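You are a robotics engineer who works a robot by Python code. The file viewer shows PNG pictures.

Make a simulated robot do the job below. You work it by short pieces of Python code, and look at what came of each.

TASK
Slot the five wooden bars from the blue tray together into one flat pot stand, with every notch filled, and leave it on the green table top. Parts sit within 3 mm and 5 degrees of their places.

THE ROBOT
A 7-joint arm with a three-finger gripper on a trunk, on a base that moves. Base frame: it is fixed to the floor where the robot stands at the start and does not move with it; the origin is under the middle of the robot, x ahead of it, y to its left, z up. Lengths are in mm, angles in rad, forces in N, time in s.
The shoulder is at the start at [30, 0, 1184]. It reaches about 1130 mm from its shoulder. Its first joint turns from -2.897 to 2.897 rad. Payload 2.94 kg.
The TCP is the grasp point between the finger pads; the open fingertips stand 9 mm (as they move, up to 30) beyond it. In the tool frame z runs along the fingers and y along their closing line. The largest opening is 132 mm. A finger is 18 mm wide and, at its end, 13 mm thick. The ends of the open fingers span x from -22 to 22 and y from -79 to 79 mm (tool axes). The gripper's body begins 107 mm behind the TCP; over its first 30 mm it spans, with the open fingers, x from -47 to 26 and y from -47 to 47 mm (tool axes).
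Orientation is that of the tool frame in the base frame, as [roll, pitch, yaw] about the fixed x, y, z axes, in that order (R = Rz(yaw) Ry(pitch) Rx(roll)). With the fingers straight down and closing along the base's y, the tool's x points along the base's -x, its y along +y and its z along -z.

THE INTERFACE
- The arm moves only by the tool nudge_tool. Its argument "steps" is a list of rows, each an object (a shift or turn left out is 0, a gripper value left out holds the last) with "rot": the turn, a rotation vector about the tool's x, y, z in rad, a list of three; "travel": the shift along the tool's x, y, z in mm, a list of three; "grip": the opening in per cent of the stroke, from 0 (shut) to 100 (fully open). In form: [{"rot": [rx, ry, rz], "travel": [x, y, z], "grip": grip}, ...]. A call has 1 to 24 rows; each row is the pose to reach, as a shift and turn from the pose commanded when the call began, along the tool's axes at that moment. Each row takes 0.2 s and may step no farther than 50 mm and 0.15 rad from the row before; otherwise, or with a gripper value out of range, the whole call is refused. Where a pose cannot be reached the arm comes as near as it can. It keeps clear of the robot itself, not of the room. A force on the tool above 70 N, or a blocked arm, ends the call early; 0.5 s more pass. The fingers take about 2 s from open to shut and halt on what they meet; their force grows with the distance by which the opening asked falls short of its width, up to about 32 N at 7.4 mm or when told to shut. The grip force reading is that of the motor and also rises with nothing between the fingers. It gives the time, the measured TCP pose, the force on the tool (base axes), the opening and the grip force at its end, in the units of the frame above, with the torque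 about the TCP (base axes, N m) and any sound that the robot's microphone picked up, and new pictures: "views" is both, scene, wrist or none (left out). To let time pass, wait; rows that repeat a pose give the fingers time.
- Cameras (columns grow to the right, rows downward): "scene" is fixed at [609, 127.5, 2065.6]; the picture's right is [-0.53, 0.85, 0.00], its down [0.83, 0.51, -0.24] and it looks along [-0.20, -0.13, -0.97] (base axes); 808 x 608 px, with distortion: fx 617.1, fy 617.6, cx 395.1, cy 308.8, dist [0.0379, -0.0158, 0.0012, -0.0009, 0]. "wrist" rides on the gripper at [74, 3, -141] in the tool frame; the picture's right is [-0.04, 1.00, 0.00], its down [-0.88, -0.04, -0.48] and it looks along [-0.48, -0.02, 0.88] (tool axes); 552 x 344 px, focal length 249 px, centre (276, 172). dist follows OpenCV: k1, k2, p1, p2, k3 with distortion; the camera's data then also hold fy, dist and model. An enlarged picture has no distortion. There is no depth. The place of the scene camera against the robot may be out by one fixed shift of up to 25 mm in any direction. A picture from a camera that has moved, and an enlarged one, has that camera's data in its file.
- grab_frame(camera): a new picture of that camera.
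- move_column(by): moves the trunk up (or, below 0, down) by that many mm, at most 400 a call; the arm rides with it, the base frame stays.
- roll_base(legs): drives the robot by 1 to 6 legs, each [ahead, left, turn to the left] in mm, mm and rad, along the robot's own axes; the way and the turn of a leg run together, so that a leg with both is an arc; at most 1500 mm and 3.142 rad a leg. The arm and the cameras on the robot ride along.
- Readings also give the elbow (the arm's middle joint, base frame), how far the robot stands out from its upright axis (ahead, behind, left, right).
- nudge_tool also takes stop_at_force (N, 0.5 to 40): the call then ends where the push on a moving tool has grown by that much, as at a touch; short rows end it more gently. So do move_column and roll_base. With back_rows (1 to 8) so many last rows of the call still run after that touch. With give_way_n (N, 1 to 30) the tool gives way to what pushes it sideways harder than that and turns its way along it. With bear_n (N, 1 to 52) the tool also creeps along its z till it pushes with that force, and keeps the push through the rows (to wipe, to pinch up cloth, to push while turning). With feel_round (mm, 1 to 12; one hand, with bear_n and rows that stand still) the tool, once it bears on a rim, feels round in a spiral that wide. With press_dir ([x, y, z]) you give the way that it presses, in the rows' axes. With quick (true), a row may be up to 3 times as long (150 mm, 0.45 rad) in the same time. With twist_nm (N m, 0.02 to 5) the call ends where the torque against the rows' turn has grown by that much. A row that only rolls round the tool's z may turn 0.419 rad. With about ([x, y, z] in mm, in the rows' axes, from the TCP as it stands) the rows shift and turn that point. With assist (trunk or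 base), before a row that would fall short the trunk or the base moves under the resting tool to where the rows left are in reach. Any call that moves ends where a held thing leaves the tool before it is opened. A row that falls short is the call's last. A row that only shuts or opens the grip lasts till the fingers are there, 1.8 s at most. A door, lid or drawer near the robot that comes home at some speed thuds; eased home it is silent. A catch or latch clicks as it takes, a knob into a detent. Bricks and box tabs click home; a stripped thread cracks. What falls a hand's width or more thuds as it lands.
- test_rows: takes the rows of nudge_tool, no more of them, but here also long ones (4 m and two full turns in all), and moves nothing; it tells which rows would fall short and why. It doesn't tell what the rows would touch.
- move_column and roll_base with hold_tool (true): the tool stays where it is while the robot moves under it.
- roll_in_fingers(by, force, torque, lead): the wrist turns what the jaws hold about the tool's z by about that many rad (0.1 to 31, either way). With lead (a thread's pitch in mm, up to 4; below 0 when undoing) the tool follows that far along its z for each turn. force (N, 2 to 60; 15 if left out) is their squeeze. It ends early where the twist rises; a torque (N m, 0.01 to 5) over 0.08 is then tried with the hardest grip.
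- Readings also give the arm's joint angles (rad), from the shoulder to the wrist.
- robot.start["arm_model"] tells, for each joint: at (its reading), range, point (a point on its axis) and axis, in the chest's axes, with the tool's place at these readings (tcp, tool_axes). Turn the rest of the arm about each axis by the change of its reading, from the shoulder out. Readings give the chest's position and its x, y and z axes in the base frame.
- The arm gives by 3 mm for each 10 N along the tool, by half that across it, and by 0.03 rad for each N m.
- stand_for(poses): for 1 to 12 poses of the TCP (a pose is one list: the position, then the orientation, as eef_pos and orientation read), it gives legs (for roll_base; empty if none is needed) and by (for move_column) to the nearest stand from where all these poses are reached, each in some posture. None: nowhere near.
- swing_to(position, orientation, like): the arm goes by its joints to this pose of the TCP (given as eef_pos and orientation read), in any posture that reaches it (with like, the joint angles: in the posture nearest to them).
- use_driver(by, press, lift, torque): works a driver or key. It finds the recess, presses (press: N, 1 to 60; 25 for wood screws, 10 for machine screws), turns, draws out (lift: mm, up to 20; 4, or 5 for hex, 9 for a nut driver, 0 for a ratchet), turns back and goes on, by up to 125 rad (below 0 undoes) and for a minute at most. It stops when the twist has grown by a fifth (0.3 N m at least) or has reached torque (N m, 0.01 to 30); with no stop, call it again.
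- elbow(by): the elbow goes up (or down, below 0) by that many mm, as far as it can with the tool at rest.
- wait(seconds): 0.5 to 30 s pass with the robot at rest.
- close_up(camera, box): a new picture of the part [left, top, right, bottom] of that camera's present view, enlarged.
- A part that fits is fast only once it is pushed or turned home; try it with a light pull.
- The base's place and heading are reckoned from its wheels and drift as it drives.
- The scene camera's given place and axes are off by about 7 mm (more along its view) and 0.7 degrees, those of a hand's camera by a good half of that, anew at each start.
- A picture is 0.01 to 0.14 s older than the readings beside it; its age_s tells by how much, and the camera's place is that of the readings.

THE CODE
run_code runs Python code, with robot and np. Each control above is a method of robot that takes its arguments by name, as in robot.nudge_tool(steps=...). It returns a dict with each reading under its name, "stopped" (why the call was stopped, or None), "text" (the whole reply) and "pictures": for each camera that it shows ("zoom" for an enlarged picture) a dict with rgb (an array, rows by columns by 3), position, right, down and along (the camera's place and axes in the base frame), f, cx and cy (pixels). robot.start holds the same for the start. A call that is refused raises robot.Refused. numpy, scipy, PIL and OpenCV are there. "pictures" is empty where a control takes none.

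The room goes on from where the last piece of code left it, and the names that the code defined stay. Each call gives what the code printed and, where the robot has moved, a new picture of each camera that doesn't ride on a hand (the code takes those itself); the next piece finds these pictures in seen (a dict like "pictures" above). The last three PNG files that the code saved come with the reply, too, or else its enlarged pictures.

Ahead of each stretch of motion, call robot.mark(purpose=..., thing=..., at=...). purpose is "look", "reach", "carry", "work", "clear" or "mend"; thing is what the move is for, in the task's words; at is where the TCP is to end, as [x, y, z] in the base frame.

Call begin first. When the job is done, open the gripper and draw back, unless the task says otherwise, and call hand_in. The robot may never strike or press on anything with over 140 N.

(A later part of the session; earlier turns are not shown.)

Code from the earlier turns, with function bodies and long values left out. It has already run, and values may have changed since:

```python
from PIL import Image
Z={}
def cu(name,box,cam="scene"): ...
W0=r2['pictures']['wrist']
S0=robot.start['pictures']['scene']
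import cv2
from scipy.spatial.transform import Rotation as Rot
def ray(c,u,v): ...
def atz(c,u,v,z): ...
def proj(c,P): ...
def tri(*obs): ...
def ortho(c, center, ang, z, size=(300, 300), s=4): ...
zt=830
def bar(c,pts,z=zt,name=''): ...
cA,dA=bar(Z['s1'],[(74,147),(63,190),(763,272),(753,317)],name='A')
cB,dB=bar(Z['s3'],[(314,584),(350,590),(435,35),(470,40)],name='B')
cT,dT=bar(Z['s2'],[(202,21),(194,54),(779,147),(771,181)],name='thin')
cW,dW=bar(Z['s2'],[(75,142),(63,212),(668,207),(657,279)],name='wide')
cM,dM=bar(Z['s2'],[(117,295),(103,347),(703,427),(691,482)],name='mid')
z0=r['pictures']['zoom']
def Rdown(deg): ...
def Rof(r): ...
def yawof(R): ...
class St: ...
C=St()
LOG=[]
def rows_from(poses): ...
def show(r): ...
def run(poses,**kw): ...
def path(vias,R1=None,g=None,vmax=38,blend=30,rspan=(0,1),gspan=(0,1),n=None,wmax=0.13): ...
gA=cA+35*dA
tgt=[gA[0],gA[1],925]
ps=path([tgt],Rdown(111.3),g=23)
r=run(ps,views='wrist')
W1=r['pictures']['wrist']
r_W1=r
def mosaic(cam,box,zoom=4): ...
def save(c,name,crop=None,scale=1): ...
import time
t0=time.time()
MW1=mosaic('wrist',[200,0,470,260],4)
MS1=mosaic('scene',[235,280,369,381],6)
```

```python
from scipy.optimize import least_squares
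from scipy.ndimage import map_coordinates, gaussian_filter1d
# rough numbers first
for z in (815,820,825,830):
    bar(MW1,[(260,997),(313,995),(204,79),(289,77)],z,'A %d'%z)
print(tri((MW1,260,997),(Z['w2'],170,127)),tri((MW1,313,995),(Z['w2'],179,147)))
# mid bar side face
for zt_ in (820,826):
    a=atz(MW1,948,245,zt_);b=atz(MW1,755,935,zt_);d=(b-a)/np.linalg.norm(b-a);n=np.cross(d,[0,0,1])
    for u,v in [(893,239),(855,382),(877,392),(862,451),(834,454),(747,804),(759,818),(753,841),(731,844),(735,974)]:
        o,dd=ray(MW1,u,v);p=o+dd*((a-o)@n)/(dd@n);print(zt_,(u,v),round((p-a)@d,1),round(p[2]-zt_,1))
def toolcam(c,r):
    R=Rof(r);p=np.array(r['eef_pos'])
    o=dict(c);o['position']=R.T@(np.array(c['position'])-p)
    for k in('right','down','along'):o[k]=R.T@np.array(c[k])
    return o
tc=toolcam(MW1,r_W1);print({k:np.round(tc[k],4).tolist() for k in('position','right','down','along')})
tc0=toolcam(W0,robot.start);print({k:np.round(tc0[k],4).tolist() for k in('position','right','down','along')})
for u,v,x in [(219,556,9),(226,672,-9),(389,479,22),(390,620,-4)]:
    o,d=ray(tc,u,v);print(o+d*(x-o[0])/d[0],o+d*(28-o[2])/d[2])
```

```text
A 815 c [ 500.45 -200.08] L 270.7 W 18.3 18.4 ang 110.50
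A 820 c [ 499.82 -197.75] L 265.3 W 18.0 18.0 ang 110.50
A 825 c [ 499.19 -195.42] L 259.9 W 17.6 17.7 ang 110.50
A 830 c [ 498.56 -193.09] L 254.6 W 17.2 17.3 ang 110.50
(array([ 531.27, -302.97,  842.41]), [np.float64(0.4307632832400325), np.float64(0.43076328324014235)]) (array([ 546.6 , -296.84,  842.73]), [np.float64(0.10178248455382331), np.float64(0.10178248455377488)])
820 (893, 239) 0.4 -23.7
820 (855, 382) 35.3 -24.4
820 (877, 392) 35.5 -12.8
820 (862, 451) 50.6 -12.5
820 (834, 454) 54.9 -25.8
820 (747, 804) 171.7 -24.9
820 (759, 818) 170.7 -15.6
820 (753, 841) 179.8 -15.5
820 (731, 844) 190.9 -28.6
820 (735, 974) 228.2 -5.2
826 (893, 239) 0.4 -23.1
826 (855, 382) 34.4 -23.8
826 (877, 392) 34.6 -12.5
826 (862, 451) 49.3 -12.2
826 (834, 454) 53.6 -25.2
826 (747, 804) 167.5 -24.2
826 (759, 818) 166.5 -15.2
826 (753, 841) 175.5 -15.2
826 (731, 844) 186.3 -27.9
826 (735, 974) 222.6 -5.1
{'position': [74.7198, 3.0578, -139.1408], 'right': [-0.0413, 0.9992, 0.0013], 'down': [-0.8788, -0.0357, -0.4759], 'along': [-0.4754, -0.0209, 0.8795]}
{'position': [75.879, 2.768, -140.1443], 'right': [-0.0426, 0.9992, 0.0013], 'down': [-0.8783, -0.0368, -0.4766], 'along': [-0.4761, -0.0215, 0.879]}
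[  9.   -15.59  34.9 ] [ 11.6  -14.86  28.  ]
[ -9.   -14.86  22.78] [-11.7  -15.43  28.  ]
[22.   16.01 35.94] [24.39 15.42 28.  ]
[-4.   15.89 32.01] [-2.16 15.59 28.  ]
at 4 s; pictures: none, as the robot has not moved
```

```python
D=dict(H=22.,WR=16.,LR=240.,LC=200.,P=75.,S=60.,cl=0.4,ch=0.8,w0=12.,w1=18.,w2=24.)
def geom(kind,D):
    # local frame: origin centre of top face, x along, z up
    H=D['H'];ch=D['ch']
    if kind=='rail': L=D['LR'];W=D['WR'];N=[(-D['P'],D['w0']+D['cl']),(0,D['w1']+D['cl']),(D['P'],D['w2']+D['cl'])];zo,zc,sg=0,-H,-1
    else: L=D['LC'];W=D[kind];N=[(-D['S'],D['WR']+D['cl']),(D['S'],D['WR']+D['cl'])];zo,zc,sg=-H,0,1
    pr=[(-L/2,zc),(-L/2,zo)];xs=[-L/2]
    for c,w in N:
        pr+=[(c-w/2-ch,zo),(c-w/2,zo+sg*ch),(c-w/2,-H/2),(c+w/2,-H/2),(c+w/2,zo+sg*ch),(c+w/2+ch,zo)];xs+=[c-w/2,c+w/2]
    pr+=[(L/2,zo),(L/2,zc)];xs+=[L/2]
    E=[]
    for i,(x,z) in enumerate(pr):
        x2,z2=pr[(i+1)%len(pr)]
        E+=[((x,-W/2,z),(x,W/2,z)),((x,-W/2,z),(x2,-W/2,z2)),((x,W/2,z),(x2,W/2,z2))]
    B=[((-L/2,-W/2,min(zc,-H/2)),(L/2,W/2,max(zc,-H/2)))]
    for j,(a,b) in enumerate(zip(xs[::2],xs[1::2])):
        z1=zo+sg*ch
        B.append(((a,-W/2,min(z1,-H/2)),(b,W/2,max(z1,-H/2))))
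        B.append(((a+(ch if j else 0),-W/2,min(zo,-H/2)),(b-(ch if j<len(N) else 0),W/2,max(zo,-H/2))))
    return np.array(E,float),np.array(B,float)
def Rb(q): return Rot.from_euler('ZYX',[q[3],q[4],q[5]],degrees=True).as_matrix()
def hit(o,d,bars,D):
    best=np.full(len(d),np.inf);who=np.full(len(d),-1)
    for i,(kind,q) in enumerate(bars):
        R=Rb(q);ol=R.T@(o-q[:3]);dl=d@R;dl[np.abs(dl)<1e-12]=1e-12
        for lo,hi in geom(kind,D)[1]:
            t1=(lo-ol)/dl;t2=(hi-ol)/dl
            tn=np.minimum(t1,t2).max(1);tf=np.maximum(t1,t2).min(1)
            m=(tn<tf-1e-6)&(tn<best);best[m]=tn[m];who[m]=i
    return best,who
def rays(c,uv):
    d=np.outer((uv[:,0]-c['cx'])/c['f'],c['right'])+np.outer((uv[:,1]-c['cy'])/c['f'],c['down'])+c['along'];return d/np.linalg.norm(d,axis=1)[:,None]
def iswood(x): return (x[...,0]>1.42*x[...,1])&(x[...,1]>1.28*x[...,2])&(x[...,0]>35)
def isbg(x): return (x[...,1]>1.08*x[...,0])|(x[...,2]>1.15*x[...,0])
def measure(c,bars,D,srch,step=1.0,inner=False):
    out=[];o=np.array(c['position'],float);img=c['rgb'].astype(np.float32);h,w=img.shape[:2]
    for bi,(kind,q) in enumerate(bars):
        E,_=geom(kind,D);R=Rb(q);ei=[];tt=[]
        for k,(a,b) in enumerate(E):
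            L=np.linalg.norm(b-a)
            pl=np.linalg.norm(np.diff(proj(c,np.array([a,b])@R.T+q[:3]),axis=0))
            if L<3 or pl<12: continue
            m=max(1.0/L,4/pl);n=max(2,int(min(L/step,pl/3)*(1 if L<30 else 0.5)))
            tt+=list(np.linspace(m,1-m,n));ei+=[k]*n
        ei=np.array(ei);tt=np.array(tt)
        P=(E[ei,0]*(1-tt[:,None])+E[ei,1]*tt[:,None])@R.T+q[:3];T=(E[ei,1]-E[ei,0])@R.T
        uv=proj(c,P);tg=proj(c,P+T*1e-3)-uv;tg/=np.linalg.norm(tg,axis=1)[:,None];nr=np.stack([-tg[:,1],tg[:,0]],1)
        dist=np.linalg.norm(P-o,axis=1)
        h0,_=hit(o,(P-o)/dist[:,None],bars,D)
        hp,wp=hit(o,rays(c,uv+nr*0.7),bars,D);hm,wm=hit(o,rays(c,uv-nr*0.7),bars,D)
        sil=np.isinf(hp)^np.isinf(hm)
        ok=(h0>dist-0.3)&(sil|(inner&np.isfinite(hp)&np.isfinite(hm)))&(uv[:,0]>srch+6)&(uv[:,0]<w-srch-6)&(uv[:,1]>srch+6)&(uv[:,1]<h-srch-6)
        nr[np.isinf(hm)]*=-1
        s=np.arange(-srch-5,srch+5.01,0.5)
        for i in np.where(ok)[0]:
            g=(uv[i]+s[None,:,None]*nr[i]+np.array([-1.5,-.5,.5,1.5])[:,None,None]*tg[i]).astype(np.float32)
            pr=cv2.remap(img,g[...,0],g[...,1],cv2.INTER_LINEAR).mean(0)
            if sil[i]:
                v=pr[:,0]-pr[:,1];gr=-gaussian_filter1d(v,2,order=1)
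                good=np.zeros(len(s),bool);good[9:-9]=iswood(pr[1:-17])&isbg(pr[17:-1])
                gr2=np.where(good,gr,0);j=gr2.argmax()
                if gr2[j]<1.0: continue
            else:
                gr=np.abs(gaussian_filter1d(pr[:,0],2,order=1));gr2=gr.copy();gr2[:10]=0;gr2[-10:]=0;j=gr2.argmax()
                if gr2[j]<1.5 or not(iswood(pr[j-6]) and iswood(pr[j+6])): continue
            if gr[j]<gr[j-1] or gr[j]<gr[j+1]: continue
            dj=0.5*(gr[j-1]-gr[j+1])/(gr[j-1]-2*gr[j]+gr[j+1]-1e-9)
            out.append((bi,ei[i],tt[i],*(uv[i]+nr[i]*(s[j]+0.5*dj)),*nr[i],sil[i]))
    return np.array(out)
def fit(cams,bars,D,free,dfree=(),srch=(14,7,4,3),sharez=False,inner=False,verbose=True,bias=True):
    bars=[(k,np.array(q,float)) for k,q in bars];D=dict(D)
    if not isinstance(free[0],(list,tuple)): free=[free]*len(bars)
    def unpack(x):
        bb=[];i=0
        for (k,q),fr in zip(bars,free):
            q=q.copy();q[list(fr)]+=x[i:i+len(fr)];i+=len(fr)
            if sharez:q[2]+=x[-2]
            bb.append((k,q))
        DD=dict(D)
        for k in dfree: DD[k]+=x[i];i+=1
        return bb,DD
    n=sum(map(len,free))+len(dfree)+2
    for it,sr in enumerate(srch):
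        M=[measure(c,bars,D,sr,inner=inner and sr<=4) for c in cams]
        def res(x):
            bb,DD=unpack(x);o=[]
            G=[geom(k,DD)[0] for k,q in bb]
            for c,m in zip(cams,M):
                if not len(m): continue
                for bi,(k,q) in enumerate(bb):
                    mm=m[m[:,0]==bi];e=G[bi][mm[:,1].astype(int)];t=mm[:,2:3]
                    P=(e[:,0]*(1-t)+e[:,1]*t)@Rb(q).T+q[:3]
                    o.append(((proj(c,P)-mm[:,3:5])*mm[:,5:7]).sum(1)+(x[-1]*mm[:,7] if bias else 0))
            return np.r_[np.concatenate(o),x*0.02]
        s=least_squares(res,np.zeros(n),loss='soft_l1' if sr>4 else 'cauchy',f_scale=0.6)
        bars,D=unpack(s.x)
    sd=np.sqrt(np.diag(np.linalg.pinv(s.jac.T@s.jac)))*0.5
    if verbose:
        print('n',[[int((m[:,0]==i).sum()) if len(m) else 0 for i in range(len(bars))] for m in M],'med res %.2f bias %.2f'%(np.median(np.abs(s.fun)),s.x[-1]))
        i=0
        for (k,q),fr in zip(bars,free): print('  ',k,q,'sd',sd[i:i+len(fr)]);i+=len(fr)
        if dfree: print('  ',{k:(round(float(D[k]),2),round(float(sd[i+j]),2)) for j,k in enumerate(dfree)})
    return bars,D,M
def draw(c,bars,D,M=None,sc=1):
    im=cv2.resize(c['rgb'],None,fx=sc,fy=sc,interpolation=cv2.INTER_CUBIC).copy();o=np.array(c['position'],float)
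    for kind,q in bars:
        for a,b in geom(kind,D)[0]:
            t=np.linspace(0,1,int(np.linalg.norm(b-a)*1.0)+2)[:,None];P=(a*(1-t)+b*t)@Rb(q).T+q[:3];dist=np.linalg.norm(P-o,axis=1)
            v=hit(o,(P-o)/dist[:,None],bars,D)[0]>dist-0.3
            for u in (proj(c,P[v])+0.5)*sc-0.5:
                if 0<=u[0]<im.shape[1]-1 and 0<=u[1]<im.shape[0]-1: im[int(round(u[1])),int(round(u[0]))]=(255,255,255)
    if M is not None:
        for m in M: cv2.circle(im,(int(round((m[3]+.5)*sc-.5)),int(round((m[4]+.5)*sc-.5))),1,(0,255,0) if m[7] else (0,255,255),-1)
    return im
def fixc(z): return {**z,'cx':z['cx']-0.5,'cy':z['cy']-0.5}
ang=lambda d:np.degrees(np.arctan2(d[1],d[0]))%360
b0=[(k,np.array([c[0],c[1],830,ang(d),0,0])) for k,c,d in [('rail',cA,dA),('rail',cB,dB),('w0',cT,dT),('w2',cW,dW),('w1',cM,dM)]]
SC=[fixc(Z[k]) for k in('s1','s2','s4','s5')]
bS,DS,M=fit(SC,b0,D,[0,1,3],dfree=['H','WR','LC','P','S','cl','w0','w1','w2'],sharez=True,srch=(8,5,3,3))
save(draw(SC[0],bS,DS,M[0],1.5),'a')
bw=[]
for k,q in bS:
    q=q.copy();v=q[:2]-bS[0][1][:2];a=np.radians(-0.77);q[:2]=np.array([496.85,-186.8])+np.array([[np.cos(a),-np.sin(a)],[np.sin(a),np.cos(a)]])@v;q[2]=843.6;q[3]-=0.77;bw.append((k,q))
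bW,DW,M=fit([MW1],[bw[i] for i in(0,2,3,4)],D,[0,1,2,3,4],dfree=['H','WR','P','S','cl','w0','w1','w2'],inner=True)
save(draw(MW1,bW,DW,M[0]),'b')
rr=robot.grab_frame(camera='wrist');print(rr.keys(),rr['pictures']['wrist']['position'],W1['position'])
```

```text
n [[141, 17, 106, 90, 23], [0, 0, 109, 102, 198], [70, 127, 41, 21, 47], [0, 119, 0, 27, 69]] med res 0.08 bias 0.00
   rail [ 507.49 -187.47  824.53  111.14    0.      0.  ] sd [0.29 0.77 0.01]
   rail [545.61  -6.55 824.53 200.15   0.     0.  ] sd [0.23 0.38 0.01]
   w0 [ 556.26 -177.71  824.53  109.38    0.      0.  ] sd [0.2  0.71 0.01]
   w2 [ 609.91 -190.33  824.53  115.42    0.      0.  ] sd [9.38 4.49 0.01]
   w1 [ 652.87 -152.72  824.53  109.11    0.      0.  ] sd [ 8.19 23.62  0.01]
   {'H': (24.16, 0.32), 'WR': (15.81, 0.77), 'LC': (200.12, 0.17), 'P': (76.69, 13.94), 'S': (113.61, 25.0), 'cl': (-4.45, 22.75), 'w0': (9.37, 0.81), 'w1': (17.33, 0.75), 'w2': (25.74, 20.77)}
n [[449, 46, 60, 5]] med res 0.08 bias 1.74
   rail [ 496.62 -186.36  845.41  110.48   -0.78    0.  ] sd [0.46 0.82 3.11 0.12 2.5 ]
   w0 [ 546.94 -176.2   841.94  108.39    1.64    0.  ] sd [ 3.35  0.51 14.25  1.72  7.76]
   w2 [ 593.17 -192.67  845.85  114.41    0.96    0.  ] sd [13.34  5.31 23.14  1.76  4.45]
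   w1 [ 499.12 -160.49 1060.65  108.92   -0.66    0.  ] sd [14.95 24.09 20.96  1.6   2.46]
   {'H': (0.41, 0.57), 'WR': (15.49, 1.77), 'P': (66.9, 2.77), 'S': (36.34, 25.0), 'cl': (16.83, 4.91), 'w0': (11.76, 1.78), 'w1': (0.43, 1.76), 'w2': (33.16, 22.64)}
dict_keys(['stopped', 'text', 'taken', 'pictures']) [ 468.8  -82.7 1067. ] [ 468.8  -82.7 1067. ]
at 4 s; pictures: a.png, b.png
```

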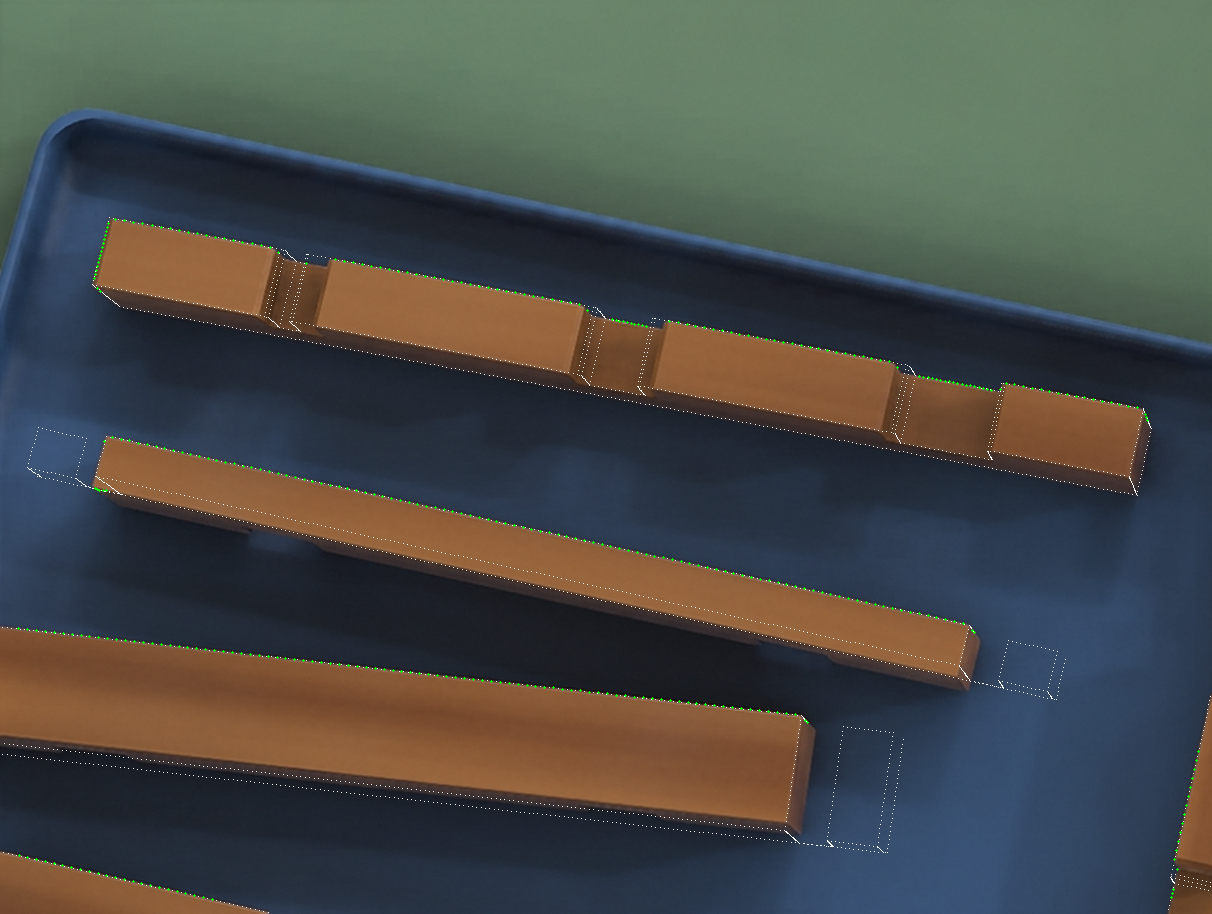

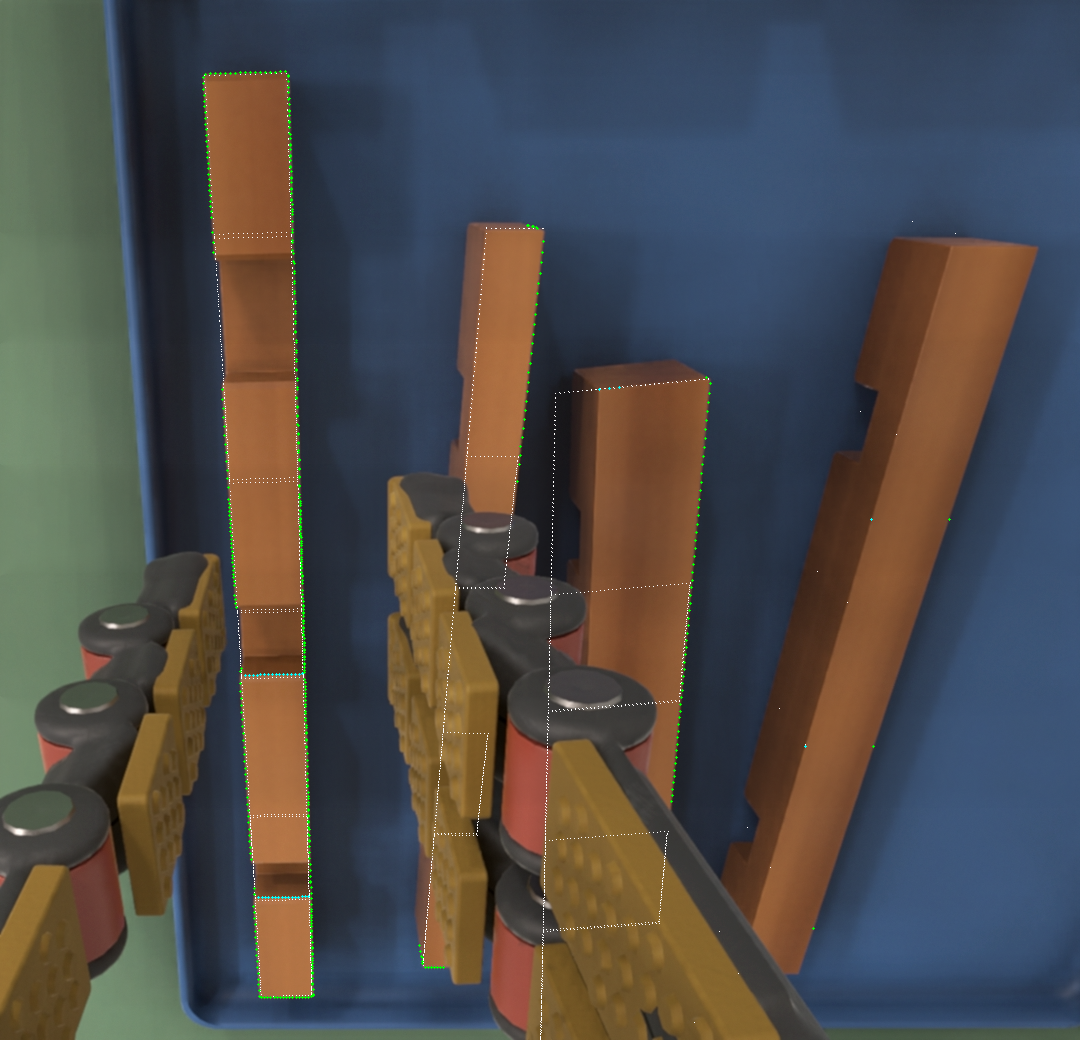

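```python
print([SC[0]['rgb'][v,u].tolist() for u,v in [(300,215),(300,243),(300,255),(300,384),(300,395),(645,440),(300,527)]])
print([MW1['rgb'][v,u].tolist() for u,v in [(260,500),(820,550),(790,550),(640,372),(430,580),(530,800),(460,570),(150,800),(600,850),(50,300)]])
def iswood(x): return (x[...,0]>1.36*x[...,1])&(x[...,0]>1.15*x[...,2])&(x[...,0]>30)
def isbg(x): return (x[...,1]>1.05*x[...,0])|(x[...,2]>1.15*x[...,0])
class Sol: pass
def least_squares(res,x0,loss=None,f_scale=0.6):
    x=x0.copy();n=len(x)
    for it in range(7):
        r=res(x);J=np.stack([(res(x+np.eye(n)[i]*1e-3)-r)/1e-3 for i in range(n)],1) if it%3==0 else J
        sc=max(f_scale,(8 if loss=='soft_l1' else 2)*0.7**it)
        w=1/(1+(r/sc)**2)
        x=x-np.linalg.solve(J.T@(J*w[:,None])+0.3*np.eye(n),J.T@(w*r)+0.3*x)
    s=Sol();s.x=x;s.fun=res(x);s.jac=J*np.sqrt(w)[:,None];return s
D['H']=24.
bS,DS,M=fit(SC,b0,D,[0,1,3],dfree=['H','WR','LC','P','S','w0','w1','w2'],sharez=True,srch=(8,5,3,3),inner=True)
save(draw(SC[0],bS,DS,M[0],1.5),'a')
bw=[]
for k,q in bS:
    q=q.copy();v=q[:2]-bS[0][1][:2];a=np.radians(-0.77);q[:2]=np.array([496.85,-186.8])+np.array([[np.cos(a),-np.sin(a)],[np.sin(a),np.cos(a)]])@v;q[2]=843.6;q[3]-=0.77;bw.append((k,q))
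bW,DW,M=fit([MW1],[bw[i] for i in(0,2,3,4)],D,[0,1,2,3],inner=True)
bW,DW,M=fit([MW1],bW,D,[0,1,2,3,4],dfree=['H','WR','P','S','cl','ch','w0','w1','w2'],inner=True,srch=(10,5,4,3,3))
save(draw(MW1,bW,DW,M[0]),'b')
```

```text
[[157, 107, 67], [55, 42, 41], [31, 37, 48], [54, 45, 48], [26, 29, 35], [103, 72, 61], [65, 52, 50]]
[[158, 100, 58], [68, 41, 28], [38, 50, 69], [84, 57, 49], [143, 110, 56], [167, 83, 69], [62, 60, 60], [100, 78, 45], [124, 94, 49], [102, 122, 98]]
n [[363, 30, 144, 137, 24], [21, 0, 137, 185, 256], [164, 258, 62, 70, 84], [0, 272, 0, 78, 108]] med res 0.16 bias -1.07
   rail [ 507.93 -185.43  831.41  111.14    0.      0.  ] sd [0.03 0.11 0.01]
   rail [545.31  -6.   831.41 200.14   0.     0.  ] sd [0.03 0.05 0.01]
   w0 [ 557.61 -175.69  831.41  109.37    0.      0.  ] sd [0.03 0.1  0.01]
   w2 [ 608.7  -189.19  831.41  115.42    0.      0.  ] sd [0.02 0.1  0.01]
   w1 [ 650.68 -145.55  831.41  109.11    0.      0.  ] sd [0.02 0.09 0.01]
   {'H': (25.24, 0.15), 'WR': (16.53, 0.04), 'LC': (199.62, 0.07), 'P': (74.98, 0.03), 'S': (60.08, 25.0), 'w0': (12.26, 0.04), 'w1': (17.95, 0.03), 'w2': (23.61, 0.03)}
n [[575, 165, 190, 374]] med res 0.22 bias 0.16
   rail [ 496.43 -186.07  845.44  110.53    0.      0.  ] sd [0.01 0.01 0.04 0.01]
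   w0 [ 546.35 -176.35  845.49  108.76    0.      0.  ] sd [0.02 0.02 0.09 0.01]
   w2 [ 597.93 -190.39  845.13  114.84    0.      0.  ] sd [0.09 0.02 0.21 0.02]
   w1 [ 640.43 -146.98  844.83  108.52    0.      0.  ] sd [0.05 0.02 0.09 0.01]
n [[627, 163, 190, 384]] med res 0.14 bias 0.46
   rail [ 496.35 -186.03  844.14  110.53    0.33    0.  ] sd [0.01 0.02 0.05 0.01 0.03]
   w0 [ 546.37 -176.39  845.4   108.79   -0.07    0.  ] sd [0.04 0.03 0.21 0.02 0.11]
   w2 [ 599.62 -190.72  840.57  114.73    0.32    0.  ] sd [0.16 0.03 0.41 0.04 0.08]
   w1 [ 640.13 -147.07  845.2   108.52   -0.      0.  ] sd [0.07 0.03 0.11 0.05 0.07]
   {'H': (23.4, 0.05), 'WR': (16.04, 0.03), 'P': (75.33, 0.02), 'S': (60.04, 0.03), 'cl': (1.15, 0.04), 'ch': (-0.01, 0.02), 'w0': (11.96, 0.03), 'w1': (17.93, 0.03), 'w2': (24.54, 0.04)}
at 4 s; pictures: a.png, b.png
```

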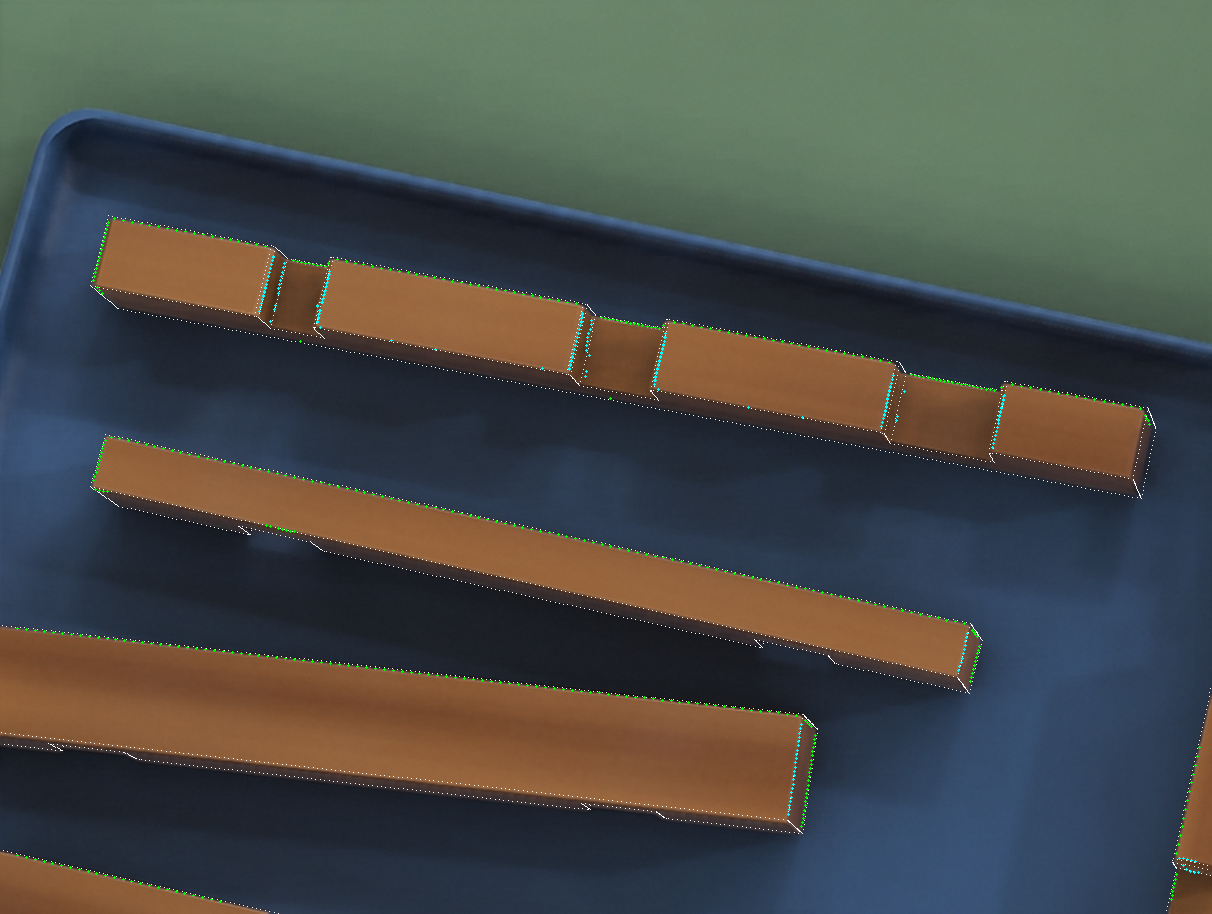

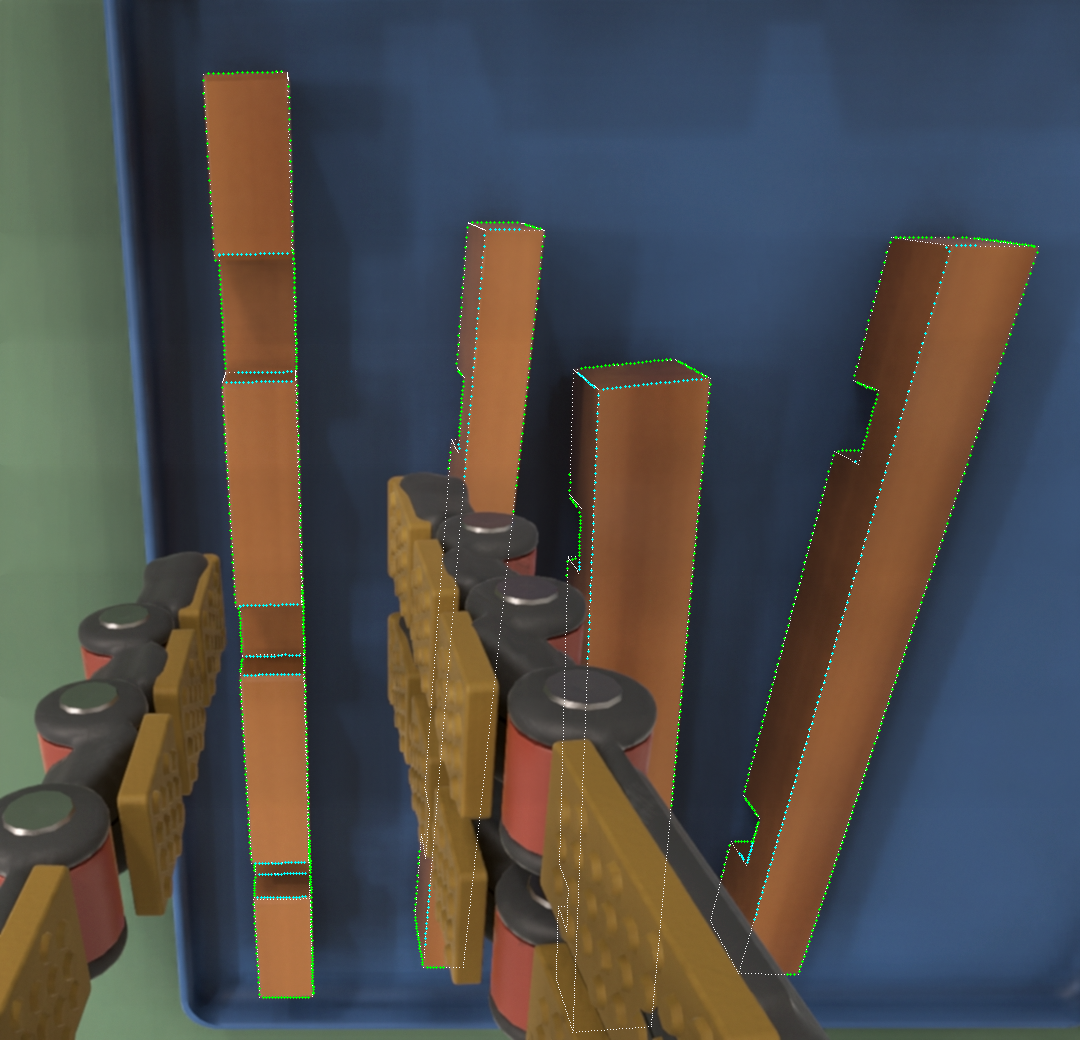

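```python
z1=fixc(robot.close_up(camera='wrist',box=[385,76,477,133])['pictures']['zoom'])
z2=fixc(Z['c'])
g=lambda im:(255*(im/255.)**0.6).astype(np.uint8)
a=cv2.resize(g(z1['rgb'][80:280,110:290]),None,fx=4,fy=4,interpolation=cv2.INTER_CUBIC)
b=cv2.resize(g(z2['rgb'][65:265,150:320]),None,fx=4,fy=4,interpolation=cv2.INTER_CUBIC)
save(np.hstack([a,b]),'a')
def deca(c,kr,kb):
    im=c['rgb'].copy()
    for ch,k in((0,kr),(2,kb)):
        M=np.array([[1+k,0,-k*c['cx']],[0,1+k,-k*c['cy']]])
        im[...,ch]=cv2.warpAffine(c['rgb'][...,ch],M,im.shape[1::-1],flags=cv2.INTER_CUBIC|cv2.WARP_INVERSE_MAP,borderMode=cv2.BORDER_REPLICATE)
    return {**c,'rgb':im}
def gm(x):
    x=cv2.GaussianBlur(x.astype(np.float32),(0,0),1);return np.hypot(cv2.Sobel(x,-1,1,0),cv2.Sobel(x,-1,0,1))[10:-10,10:-10].ravel()
for nm,c in(('w',MW1),('s',SC[0]),('s',SC[1])):
    for ch in(0,2):
        ks=np.arange(-0.006,0.0061,0.0005)
        v=[np.corrcoef(gm(deca(c,k,k)['rgb'][...,ch]),gm(c['rgb'][...,1]))[0,1] for k in ks]
        print(nm,ch,round(ks[np.argmax(v)],4),max(v))
```

```text
w 0 0.0 0.8950941300891101
w 2 -0.0005 0.7276569431260499
s 0 0.0 0.9364687574120342
s 2 0.0 0.6499770613888504
s 0 0.0 0.9528830776569064
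s 2 0.0 0.6779046664955402
at 4 s; pictures: a.png
```

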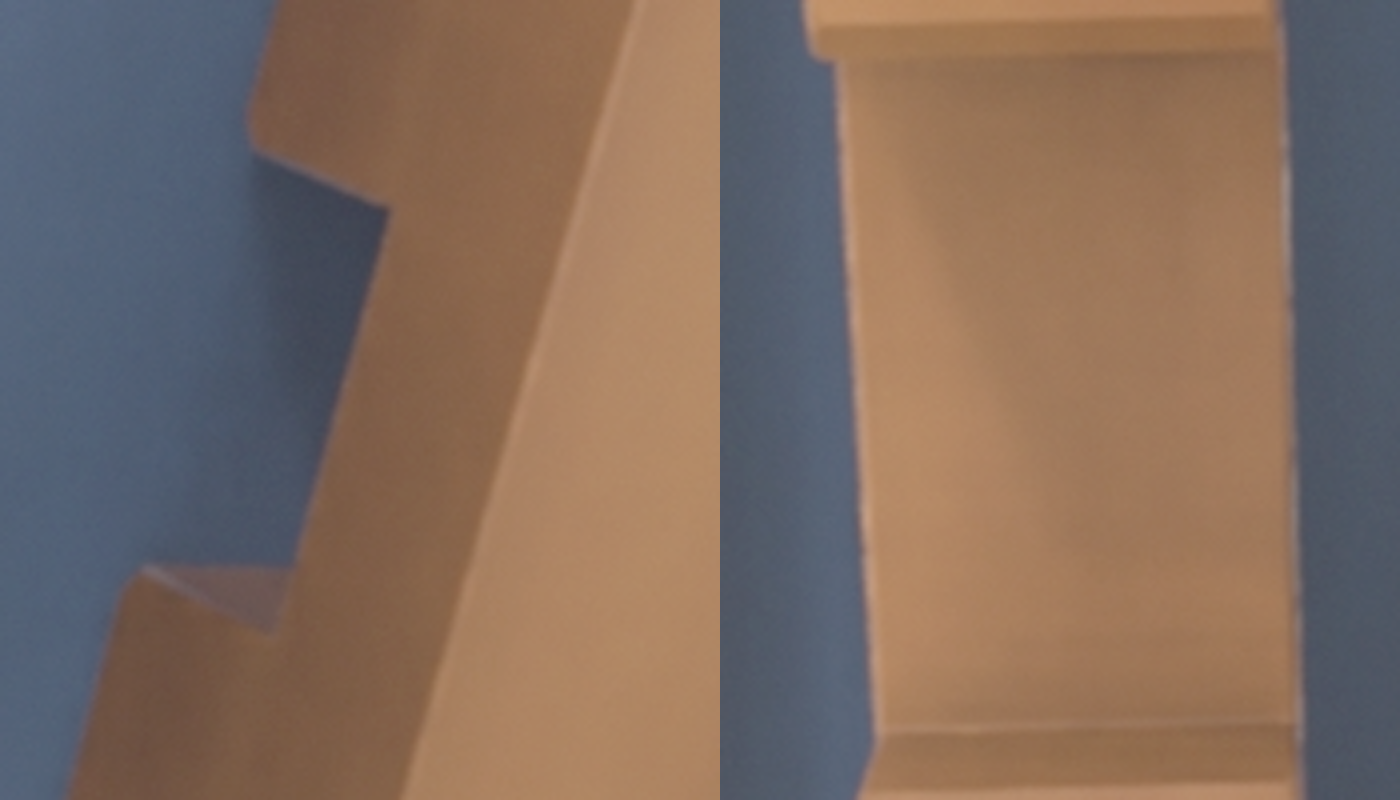

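```python
D.update(ch=1.1,cl=0.3,H=24.)
def measure(c,bars,D,srch,step=1.0,inner=False):
    out=[];o=np.array(c['position'],float);img=c['rgb'].astype(np.float32);h,w=img.shape[:2]
    for bi,(kind,q) in enumerate(bars):
        E,_=geom(kind,D);R=Rb(q);ei=[];tt=[]
        for k,(a,b) in enumerate(E):
            L=np.linalg.norm(b-a)
            pl=np.linalg.norm(np.diff(proj(c,np.array([a,b])@R.T+q[:3]),axis=0))
            if L<3 or pl<12: continue
            m=max(1.0/L,4/pl);n=max(2,int(min(L/step,pl/3)*(1 if L<30 else 0.5)))
            tt+=list(np.linspace(m,1-m,n));ei+=[k]*n
        ei=np.array(ei);tt=np.array(tt)
        P=(E[ei,0]*(1-tt[:,None])+E[ei,1]*tt[:,None])@R.T+q[:3];T=(E[ei,1]-E[ei,0])@R.T
        top=(np.abs(E[ei,0,2])<1e-6)&(np.abs(E[ei,1,2])<1e-6)
        uv=proj(c,P);tg=proj(c,P+T*1e-3)-uv;tg/=np.linalg.norm(tg,axis=1)[:,None];nr=np.stack([-tg[:,1],tg[:,0]],1)
        dist=np.linalg.norm(P-o,axis=1)
        h0,_=hit(o,(P-o)/dist[:,None],bars,D)
        hp,wp=hit(o,rays(c,uv+nr*0.7),bars,D);hm,wm=hit(o,rays(c,uv-nr*0.7),bars,D)
        hp4,_=hit(o,rays(c,uv+nr*4),bars,D);hm4,_=hit(o,rays(c,uv-nr*4),bars,D)
        sil=np.isinf(hp)^np.isinf(hm)
        ok=(h0>dist-0.3)&(sil|(inner&top&np.isfinite(hp4)&np.isfinite(hm4)))&(uv[:,0]>srch+6)&(uv[:,0]<w-srch-6)&(uv[:,1]>srch+6)&(uv[:,1]<h-srch-6)
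        nr[np.isinf(hm)]*=-1
        s=np.arange(-srch-5,srch+5.01,0.5)
        for i in np.where(ok)[0]:
            g=(uv[i]+s[None,:,None]*nr[i]+np.array([-1.5,-.5,.5,1.5])[:,None,None]*tg[i]).astype(np.float32)
            pr=cv2.remap(img,g[...,0],g[...,1],cv2.INTER_LINEAR).mean(0)
            gl=np.abs(gaussian_filter1d(pr@np.array([.299,.587,.114]),1.5,order=1))
            if sil[i]:
                v=pr[:,0]-pr[:,1];gr=-gaussian_filter1d(v,2,order=1)
                good=np.zeros(len(s),bool);good[9:-9]=iswood(pr[1:-17])&isbg(pr[17:-1])
                gr2=np.where(good,gr,0);j=gr2.argmax()
                if gr2[j]<1.0: continue
                j2=j-5+gl[j-5:j+6].argmax()
                if gl[j2]>2.0: gr=gl;j=j2
            else:
                gr=gl;gr2=gr.copy();gr2[:10]=0;gr2[-10:]=0;j=gr2.argmax()
                if gr2[j]<1.2 or not(iswood(pr[j-6]) and iswood(pr[j+6])): continue
            if gr[j]<gr[j-1] or gr[j]<gr[j+1]: continue
            dj=0.5*(gr[j-1]-gr[j+1])/(gr[j-1]-2*gr[j]+gr[j+1]-1e-9)
            out.append((bi,ei[i],tt[i],*(uv[i]+nr[i]*(s[j]+0.5*dj)),*nr[i],sil[i]))
    return np.array(out)
bW,DW,M=fit([MW1],[bw[i] for i in(0,2,3,4)],D,[0,1,2,3],inner=True)
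_=fit([MW1],bW,D,[0,1,2,3,4],inner=True,srch=(4,3,3))
_=fit([MW1],bW,D,[0,1,3],sharez=True,dfree=['H','WR','P','S','cl','ch','w0','w1','w2','LC'],inner=True,srch=(4,3,3))
bS,DS,M=fit(SC,b0,D,[0,1,3],sharez=True,srch=(8,5,3,3,3,3),inner=True)
import scipy.optimize as so
obs=[(Z['w3'],155,219,(8,-66,9)),(Z['w3'],176,300,(-8,-66,9)),(Z['w1'],251,43,(5,66,9)),(Z['w1'],246,69,(-5,66,9)),(Z['w1'],239,111,(-21,66,9))]
def rs(x):
    o=[]
    for c,u,v,P in obs:
        t=toolcam(c,robot.start);t['position']=np.array([74,3,-141.])+x
        o+=list(proj(t,np.array(P,float))[0]-[u,v])
    return o
s=so.least_squares(rs,np.zeros(3));print(s.x,s.fun)
tc2=dict(tc);tc2['position']=np.array([74,3,-141.])+s.x
for u,v,x in [(219,556,8),(226,672,-8),(389,479,21),(390,620,-5)]:
    o,d=ray(tc2,u,v);print(o+d*(x-o[0])/d[0])
```

```text
n [[435, 167, 177, 362]] med res 0.23 bias 0.20
   rail [ 496.48 -185.98  845.77  110.51    0.      0.  ] sd [0.01 0.02 0.07 0.01]
   w0 [ 546.39 -176.38  845.4   108.77    0.      0.  ] sd [0.02 0.02 0.09 0.01]
   w2 [ 598.22 -190.44  844.22  114.82    0.      0.  ] sd [0.09 0.03 0.21 0.02]
   w1 [ 640.58 -146.97  844.61  108.51    0.      0.  ] sd [0.06 0.02 0.1  0.01]
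n [[435, 166, 176, 361]] med res 0.20 bias 0.29
   rail [ 496.49 -186.04  845.43  110.49   -0.35    0.  ] sd [0.01 0.02 0.08 0.01 0.04]
   w0 [ 546.49 -176.34  844.92  108.73    0.26    0.  ] sd [0.03 0.02 0.16 0.02 0.08]
   w2 [ 598.01 -190.51  844.8   114.58    0.67    0.  ] sd [0.1  0.02 0.23 0.04 0.08]
   w1 [ 640.76 -146.87  844.27  108.24    0.43    0.  ] sd [0.06 0.02 0.1  0.04 0.06]
n [[491, 166, 177, 361]] med res 0.12 bias -0.02
   rail [ 496.44 -186.01  844.62  110.5     0.      0.  ] sd [0.01 0.02 0.01]
   w0 [ 546.87 -177.08  844.26  108.77    0.      0.  ] sd [0.03 0.04 0.01]
   w2 [ 599.   -191.22  843.08  114.82    0.      0.  ] sd [0.04 0.04 0.02]
   w1 [ 641.52 -147.54  843.47  108.52    0.      0.  ] sd [0.04 0.03 0.01]
   {'H': (23.87, 0.06), 'WR': (16.34, 0.04), 'P': (75.46, 0.02), 'S': (60.47, 0.04), 'cl': (0.42, 0.1), 'ch': (0.46, 0.05), 'w0': (12.11, 0.03), 'w1': (18.18, 0.03), 'w2': (24.24, 0.03), 'LC': (201.6, 0.08)}
n [[290, 24, 167, 223, 23], [17, 0, 168, 259, 267], [149, 263, 78, 80, 91], [0, 259, 1, 105, 111]] med res 0.13 bias 0.01
   rail [ 507.66 -187.01  825.86  111.14    0.      0.  ] sd [0.02 0.03 0.01]
   rail [545.05  -6.46 825.86 200.14   0.     0.  ] sd [0.02 0.02 0.01]
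   w0 [ 557.5  -176.86  825.86  109.37    0.      0.  ] sd [0.01 0.03 0.01]
   w2 [ 609.08 -190.26  825.86  115.4     0.      0.  ] sd [0.01 0.03 0.01]
   w1 [ 651.18 -146.52  825.86  109.11    0.      0.  ] sd [0.01 0.03 0.01]
[-1.24  0.08  1.45] [ 0.81  3.3  -1.25 -4.49 -0.09 -0.4   0.31  1.41  0.47  0.75]
[  8.   -15.29  31.94]
[ -8.   -14.2   16.64]
[21.   15.8  32.34]
[-5.   15.76 29.51]
at 4 s; pictures: none, as the robot has not moved
```

```python
qA=bW[0][1];RA=Rb(qA)
for v in (200,300,400,500):
    row=MW1['rgb'][v,100:200].astype(int);u=100+np.argmax(row[:,2]-row[:,1]+row[:,2]*0.3)
    print(v,u,[RA.T@(atz(MW1,u+du,v,833)-qA[:3]) for du in(0,7)])
def ortho_R(M):
    U,_,Vt=np.linalg.svd(M);return U@Vt
camR=lambda c:ortho_R(np.stack([c['right'],c['down'],c['along']],1))
Rm=ortho_R(camR(tc)+camR(tc0));pm=np.array([74,3,-141.])
def tcp_of(c):
    R=camR(c)@Rm.T;return np.array(c['position'])-R@pm,R
def anchor(c=None):
    c=c or robot.grab_frame(camera='wrist')['pictures']['wrist']
    p,R=tcp_of(c);print('anchor dp',p-C.p,'drot mrad',Rot.from_matrix(R@C.R.T).as_rotvec()*1000,'->',p,'yaw %.2f'%yawof(R),'zax',R[:2,2]*1000);C.p,C.R=p,R
anchor()
for u,v,x in [(146,570,8),(80,628,8),(37,712,8)]:
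    o,d=ray(tc2,u,v);print('finger back',o+d*(x-o[0])/d[0])
```

```text
200 122 [array([ 98.37,  27.79, -12.77]), array([ 98.33,  26.31, -12.77])]
300 129 [array([ 78.54,  28.43, -12.77]), array([ 78.51,  26.89, -12.77])]
400 137 [array([ 56.86,  28.91, -12.77]), array([ 56.82,  27.29, -12.77])]
500 144 [array([ 33.06,  29.67, -12.77]), array([ 33.01,  27.98, -12.77])]
anchor dp [-1.65  1.09  0.81] drot mrad [ 3.57 -2.47  4.07] -> [ 493.52 -152.13  925.81] yaw 111.53 zax [2.47 3.58]
finger back [  8.   -27.91  26.36]
finger back [  8.   -34.98   2.56]
finger back [  8.   -35.46 -23.96]
at 4 s; pictures: none, as the robot has not moved
```

```python
pg=qA[:3]+RA@np.array([36,-0.5,0]);pg[2]=855
robot.mark(purpose="reach",thing="first long wooden bar",at=pg.tolist())
ps=path([[pg[0],pg[1],890],pg],Rdown(110.5),g=18,vmax=14,blend=10,rspan=(0,0.5))
print(len(ps))
r=run(ps,views='wrist')
def look(r=None,box=[184,0,368,300],zoom=4):
    m=mosaic('wrist',box,zoom);p,R=tcp_of(m);print('tcp(cam)',p,'err',p-C.p,'yaw %.2f'%yawof(R),'zax',R[:2,2]*1000);return m
MW2=look()
b,_,M=fit([MW2],[bW[0]],D,[0,1,2,3,4],inner=True,srch=(20,10,5,4,3))
save(draw(MW2,b,D,M[0]),'a')
```

```text
8
t 5.9 pos [484.5, -154.5, 854.5] cmd [ 484.33 -152.09  855.  ] yaw 110.07 cmd 110.50 zax [-0.8 -2.4] F [-0.2, -0.3, 0.2] M [0.01, 0.01, 0.02] w 23.7 gf 0.0 stopped None
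tcp(cam) [ 485.49 -152.05  853.87] err [ 1.15  0.04 -1.13] yaw 110.07 zax [ 0.81 -0.78]
n [[350]] med res 0.16 bias 0.28
   rail [ 497.29 -186.29  845.62  110.53   -0.34    0.  ] sd [0.01 0.01 0.03 0.01 0.03]
at 6 s; pictures: scene, a.png
```

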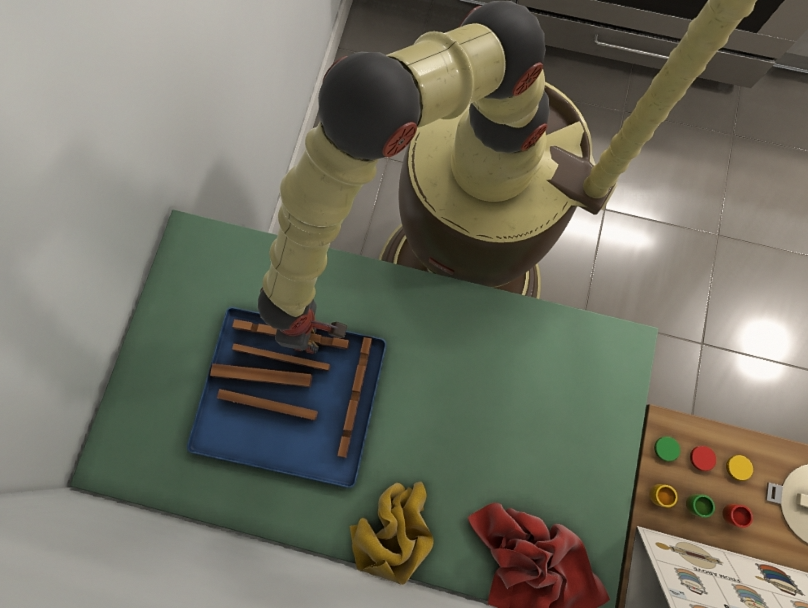

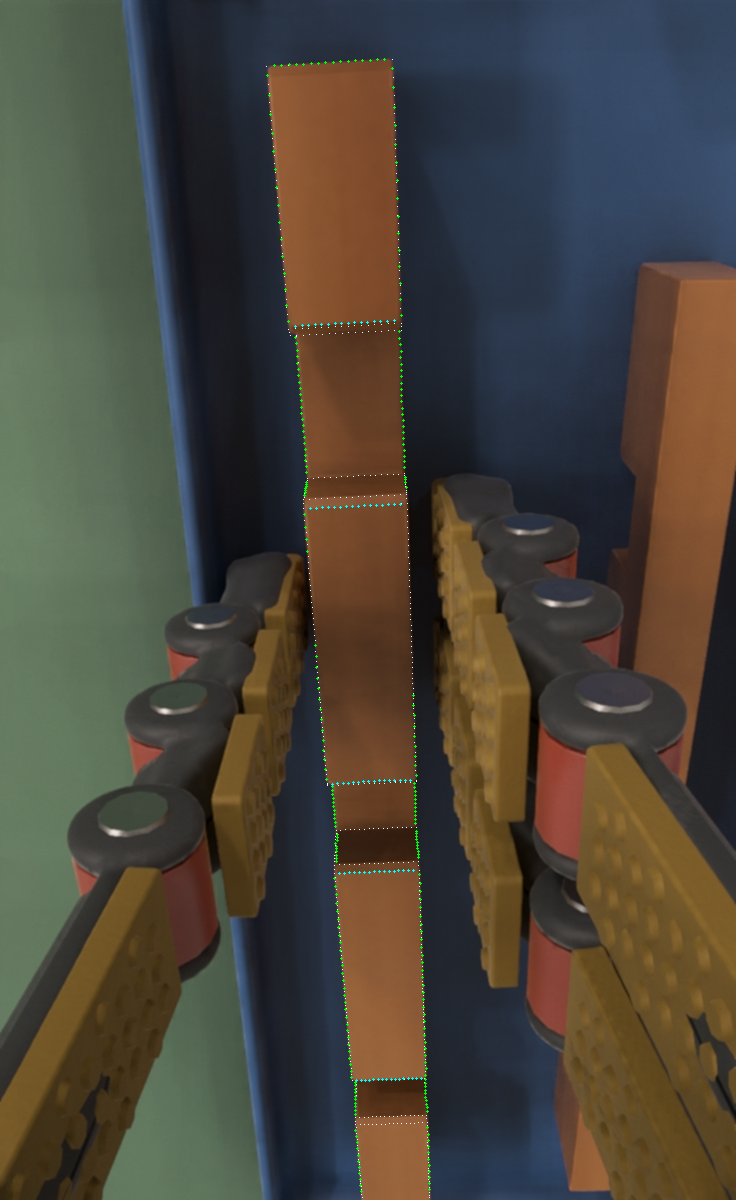

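```python
def grip(g,n=2,**kw): return run([(C.p.copy(),C.R,g)]*n,**kw)
def q_to(q,p,R):   # base -> tool-like frame (x, -y, -z of tool), so z is up
    F=R@np.diag([1,-1,-1.]);e=Rot.from_matrix(F.T@Rb(q)).as_euler('ZYX',degrees=True);return np.r_[F.T@(q[:3]-p),e]
def q_from(h,p,R):
    F=R@np.diag([1,-1,-1.]);e=Rot.from_matrix(F@Rb(h)).as_euler('ZYX',degrees=True);e[0]%=360;return np.r_[p+F@h[:3],e]
print('before',q_to(b[0][1],*tcp_of(MW2)))
r=grip(8)
MW3=look()
b,_,M=fit([MW3],b,D,[0,1,2,3,4],inner=True,srch=(14,8,5,4,3))
hA=q_to(b[0][1],*tcp_of(MW3));print('in hand',hA)
_=fit([MW3],b,D,[0,1,2,3,4,5],dfree=['ch'],inner=True,srch=(4,3))
save(draw(MW3,b,D,M[0]),'a')
```

```text
before [-36.21   0.67  -8.29   0.47  -0.4    0.03]
t 7.4 pos [484.1, -154.9, 854.4] cmd [ 484.33 -152.09  855.  ] yaw 110.07 cmd 110.50 zax [-0.8 -2.4] F [-0.3, -0.8, 0.5] M [-0.02, 0.01, -0.06] w 16.1 gf 19.5 stopped None
tcp(cam) [ 484.93 -152.39  853.86] err [ 0.6  -0.3  -1.14] yaw 110.04 zax [-0.71 -1.03]
n [[333]] med res 0.15 bias 0.36
   rail [ 497.45 -186.75  845.66  110.07   -0.34    0.  ] sd [0.01 0.01 0.03 0.01 0.03]
in hand [-36.56   0.    -8.22   0.03  -0.38  -0.06]
n [[331]] med res 0.14 bias 0.43
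   rail [ 497.45 -186.71  845.5   110.07   -0.03    0.21] sd [0.01 0.01 0.03 0.01 0.03 0.06]
   {'ch': (1.32, 0.01)}
at 7 s; pictures: scene, a.png
```

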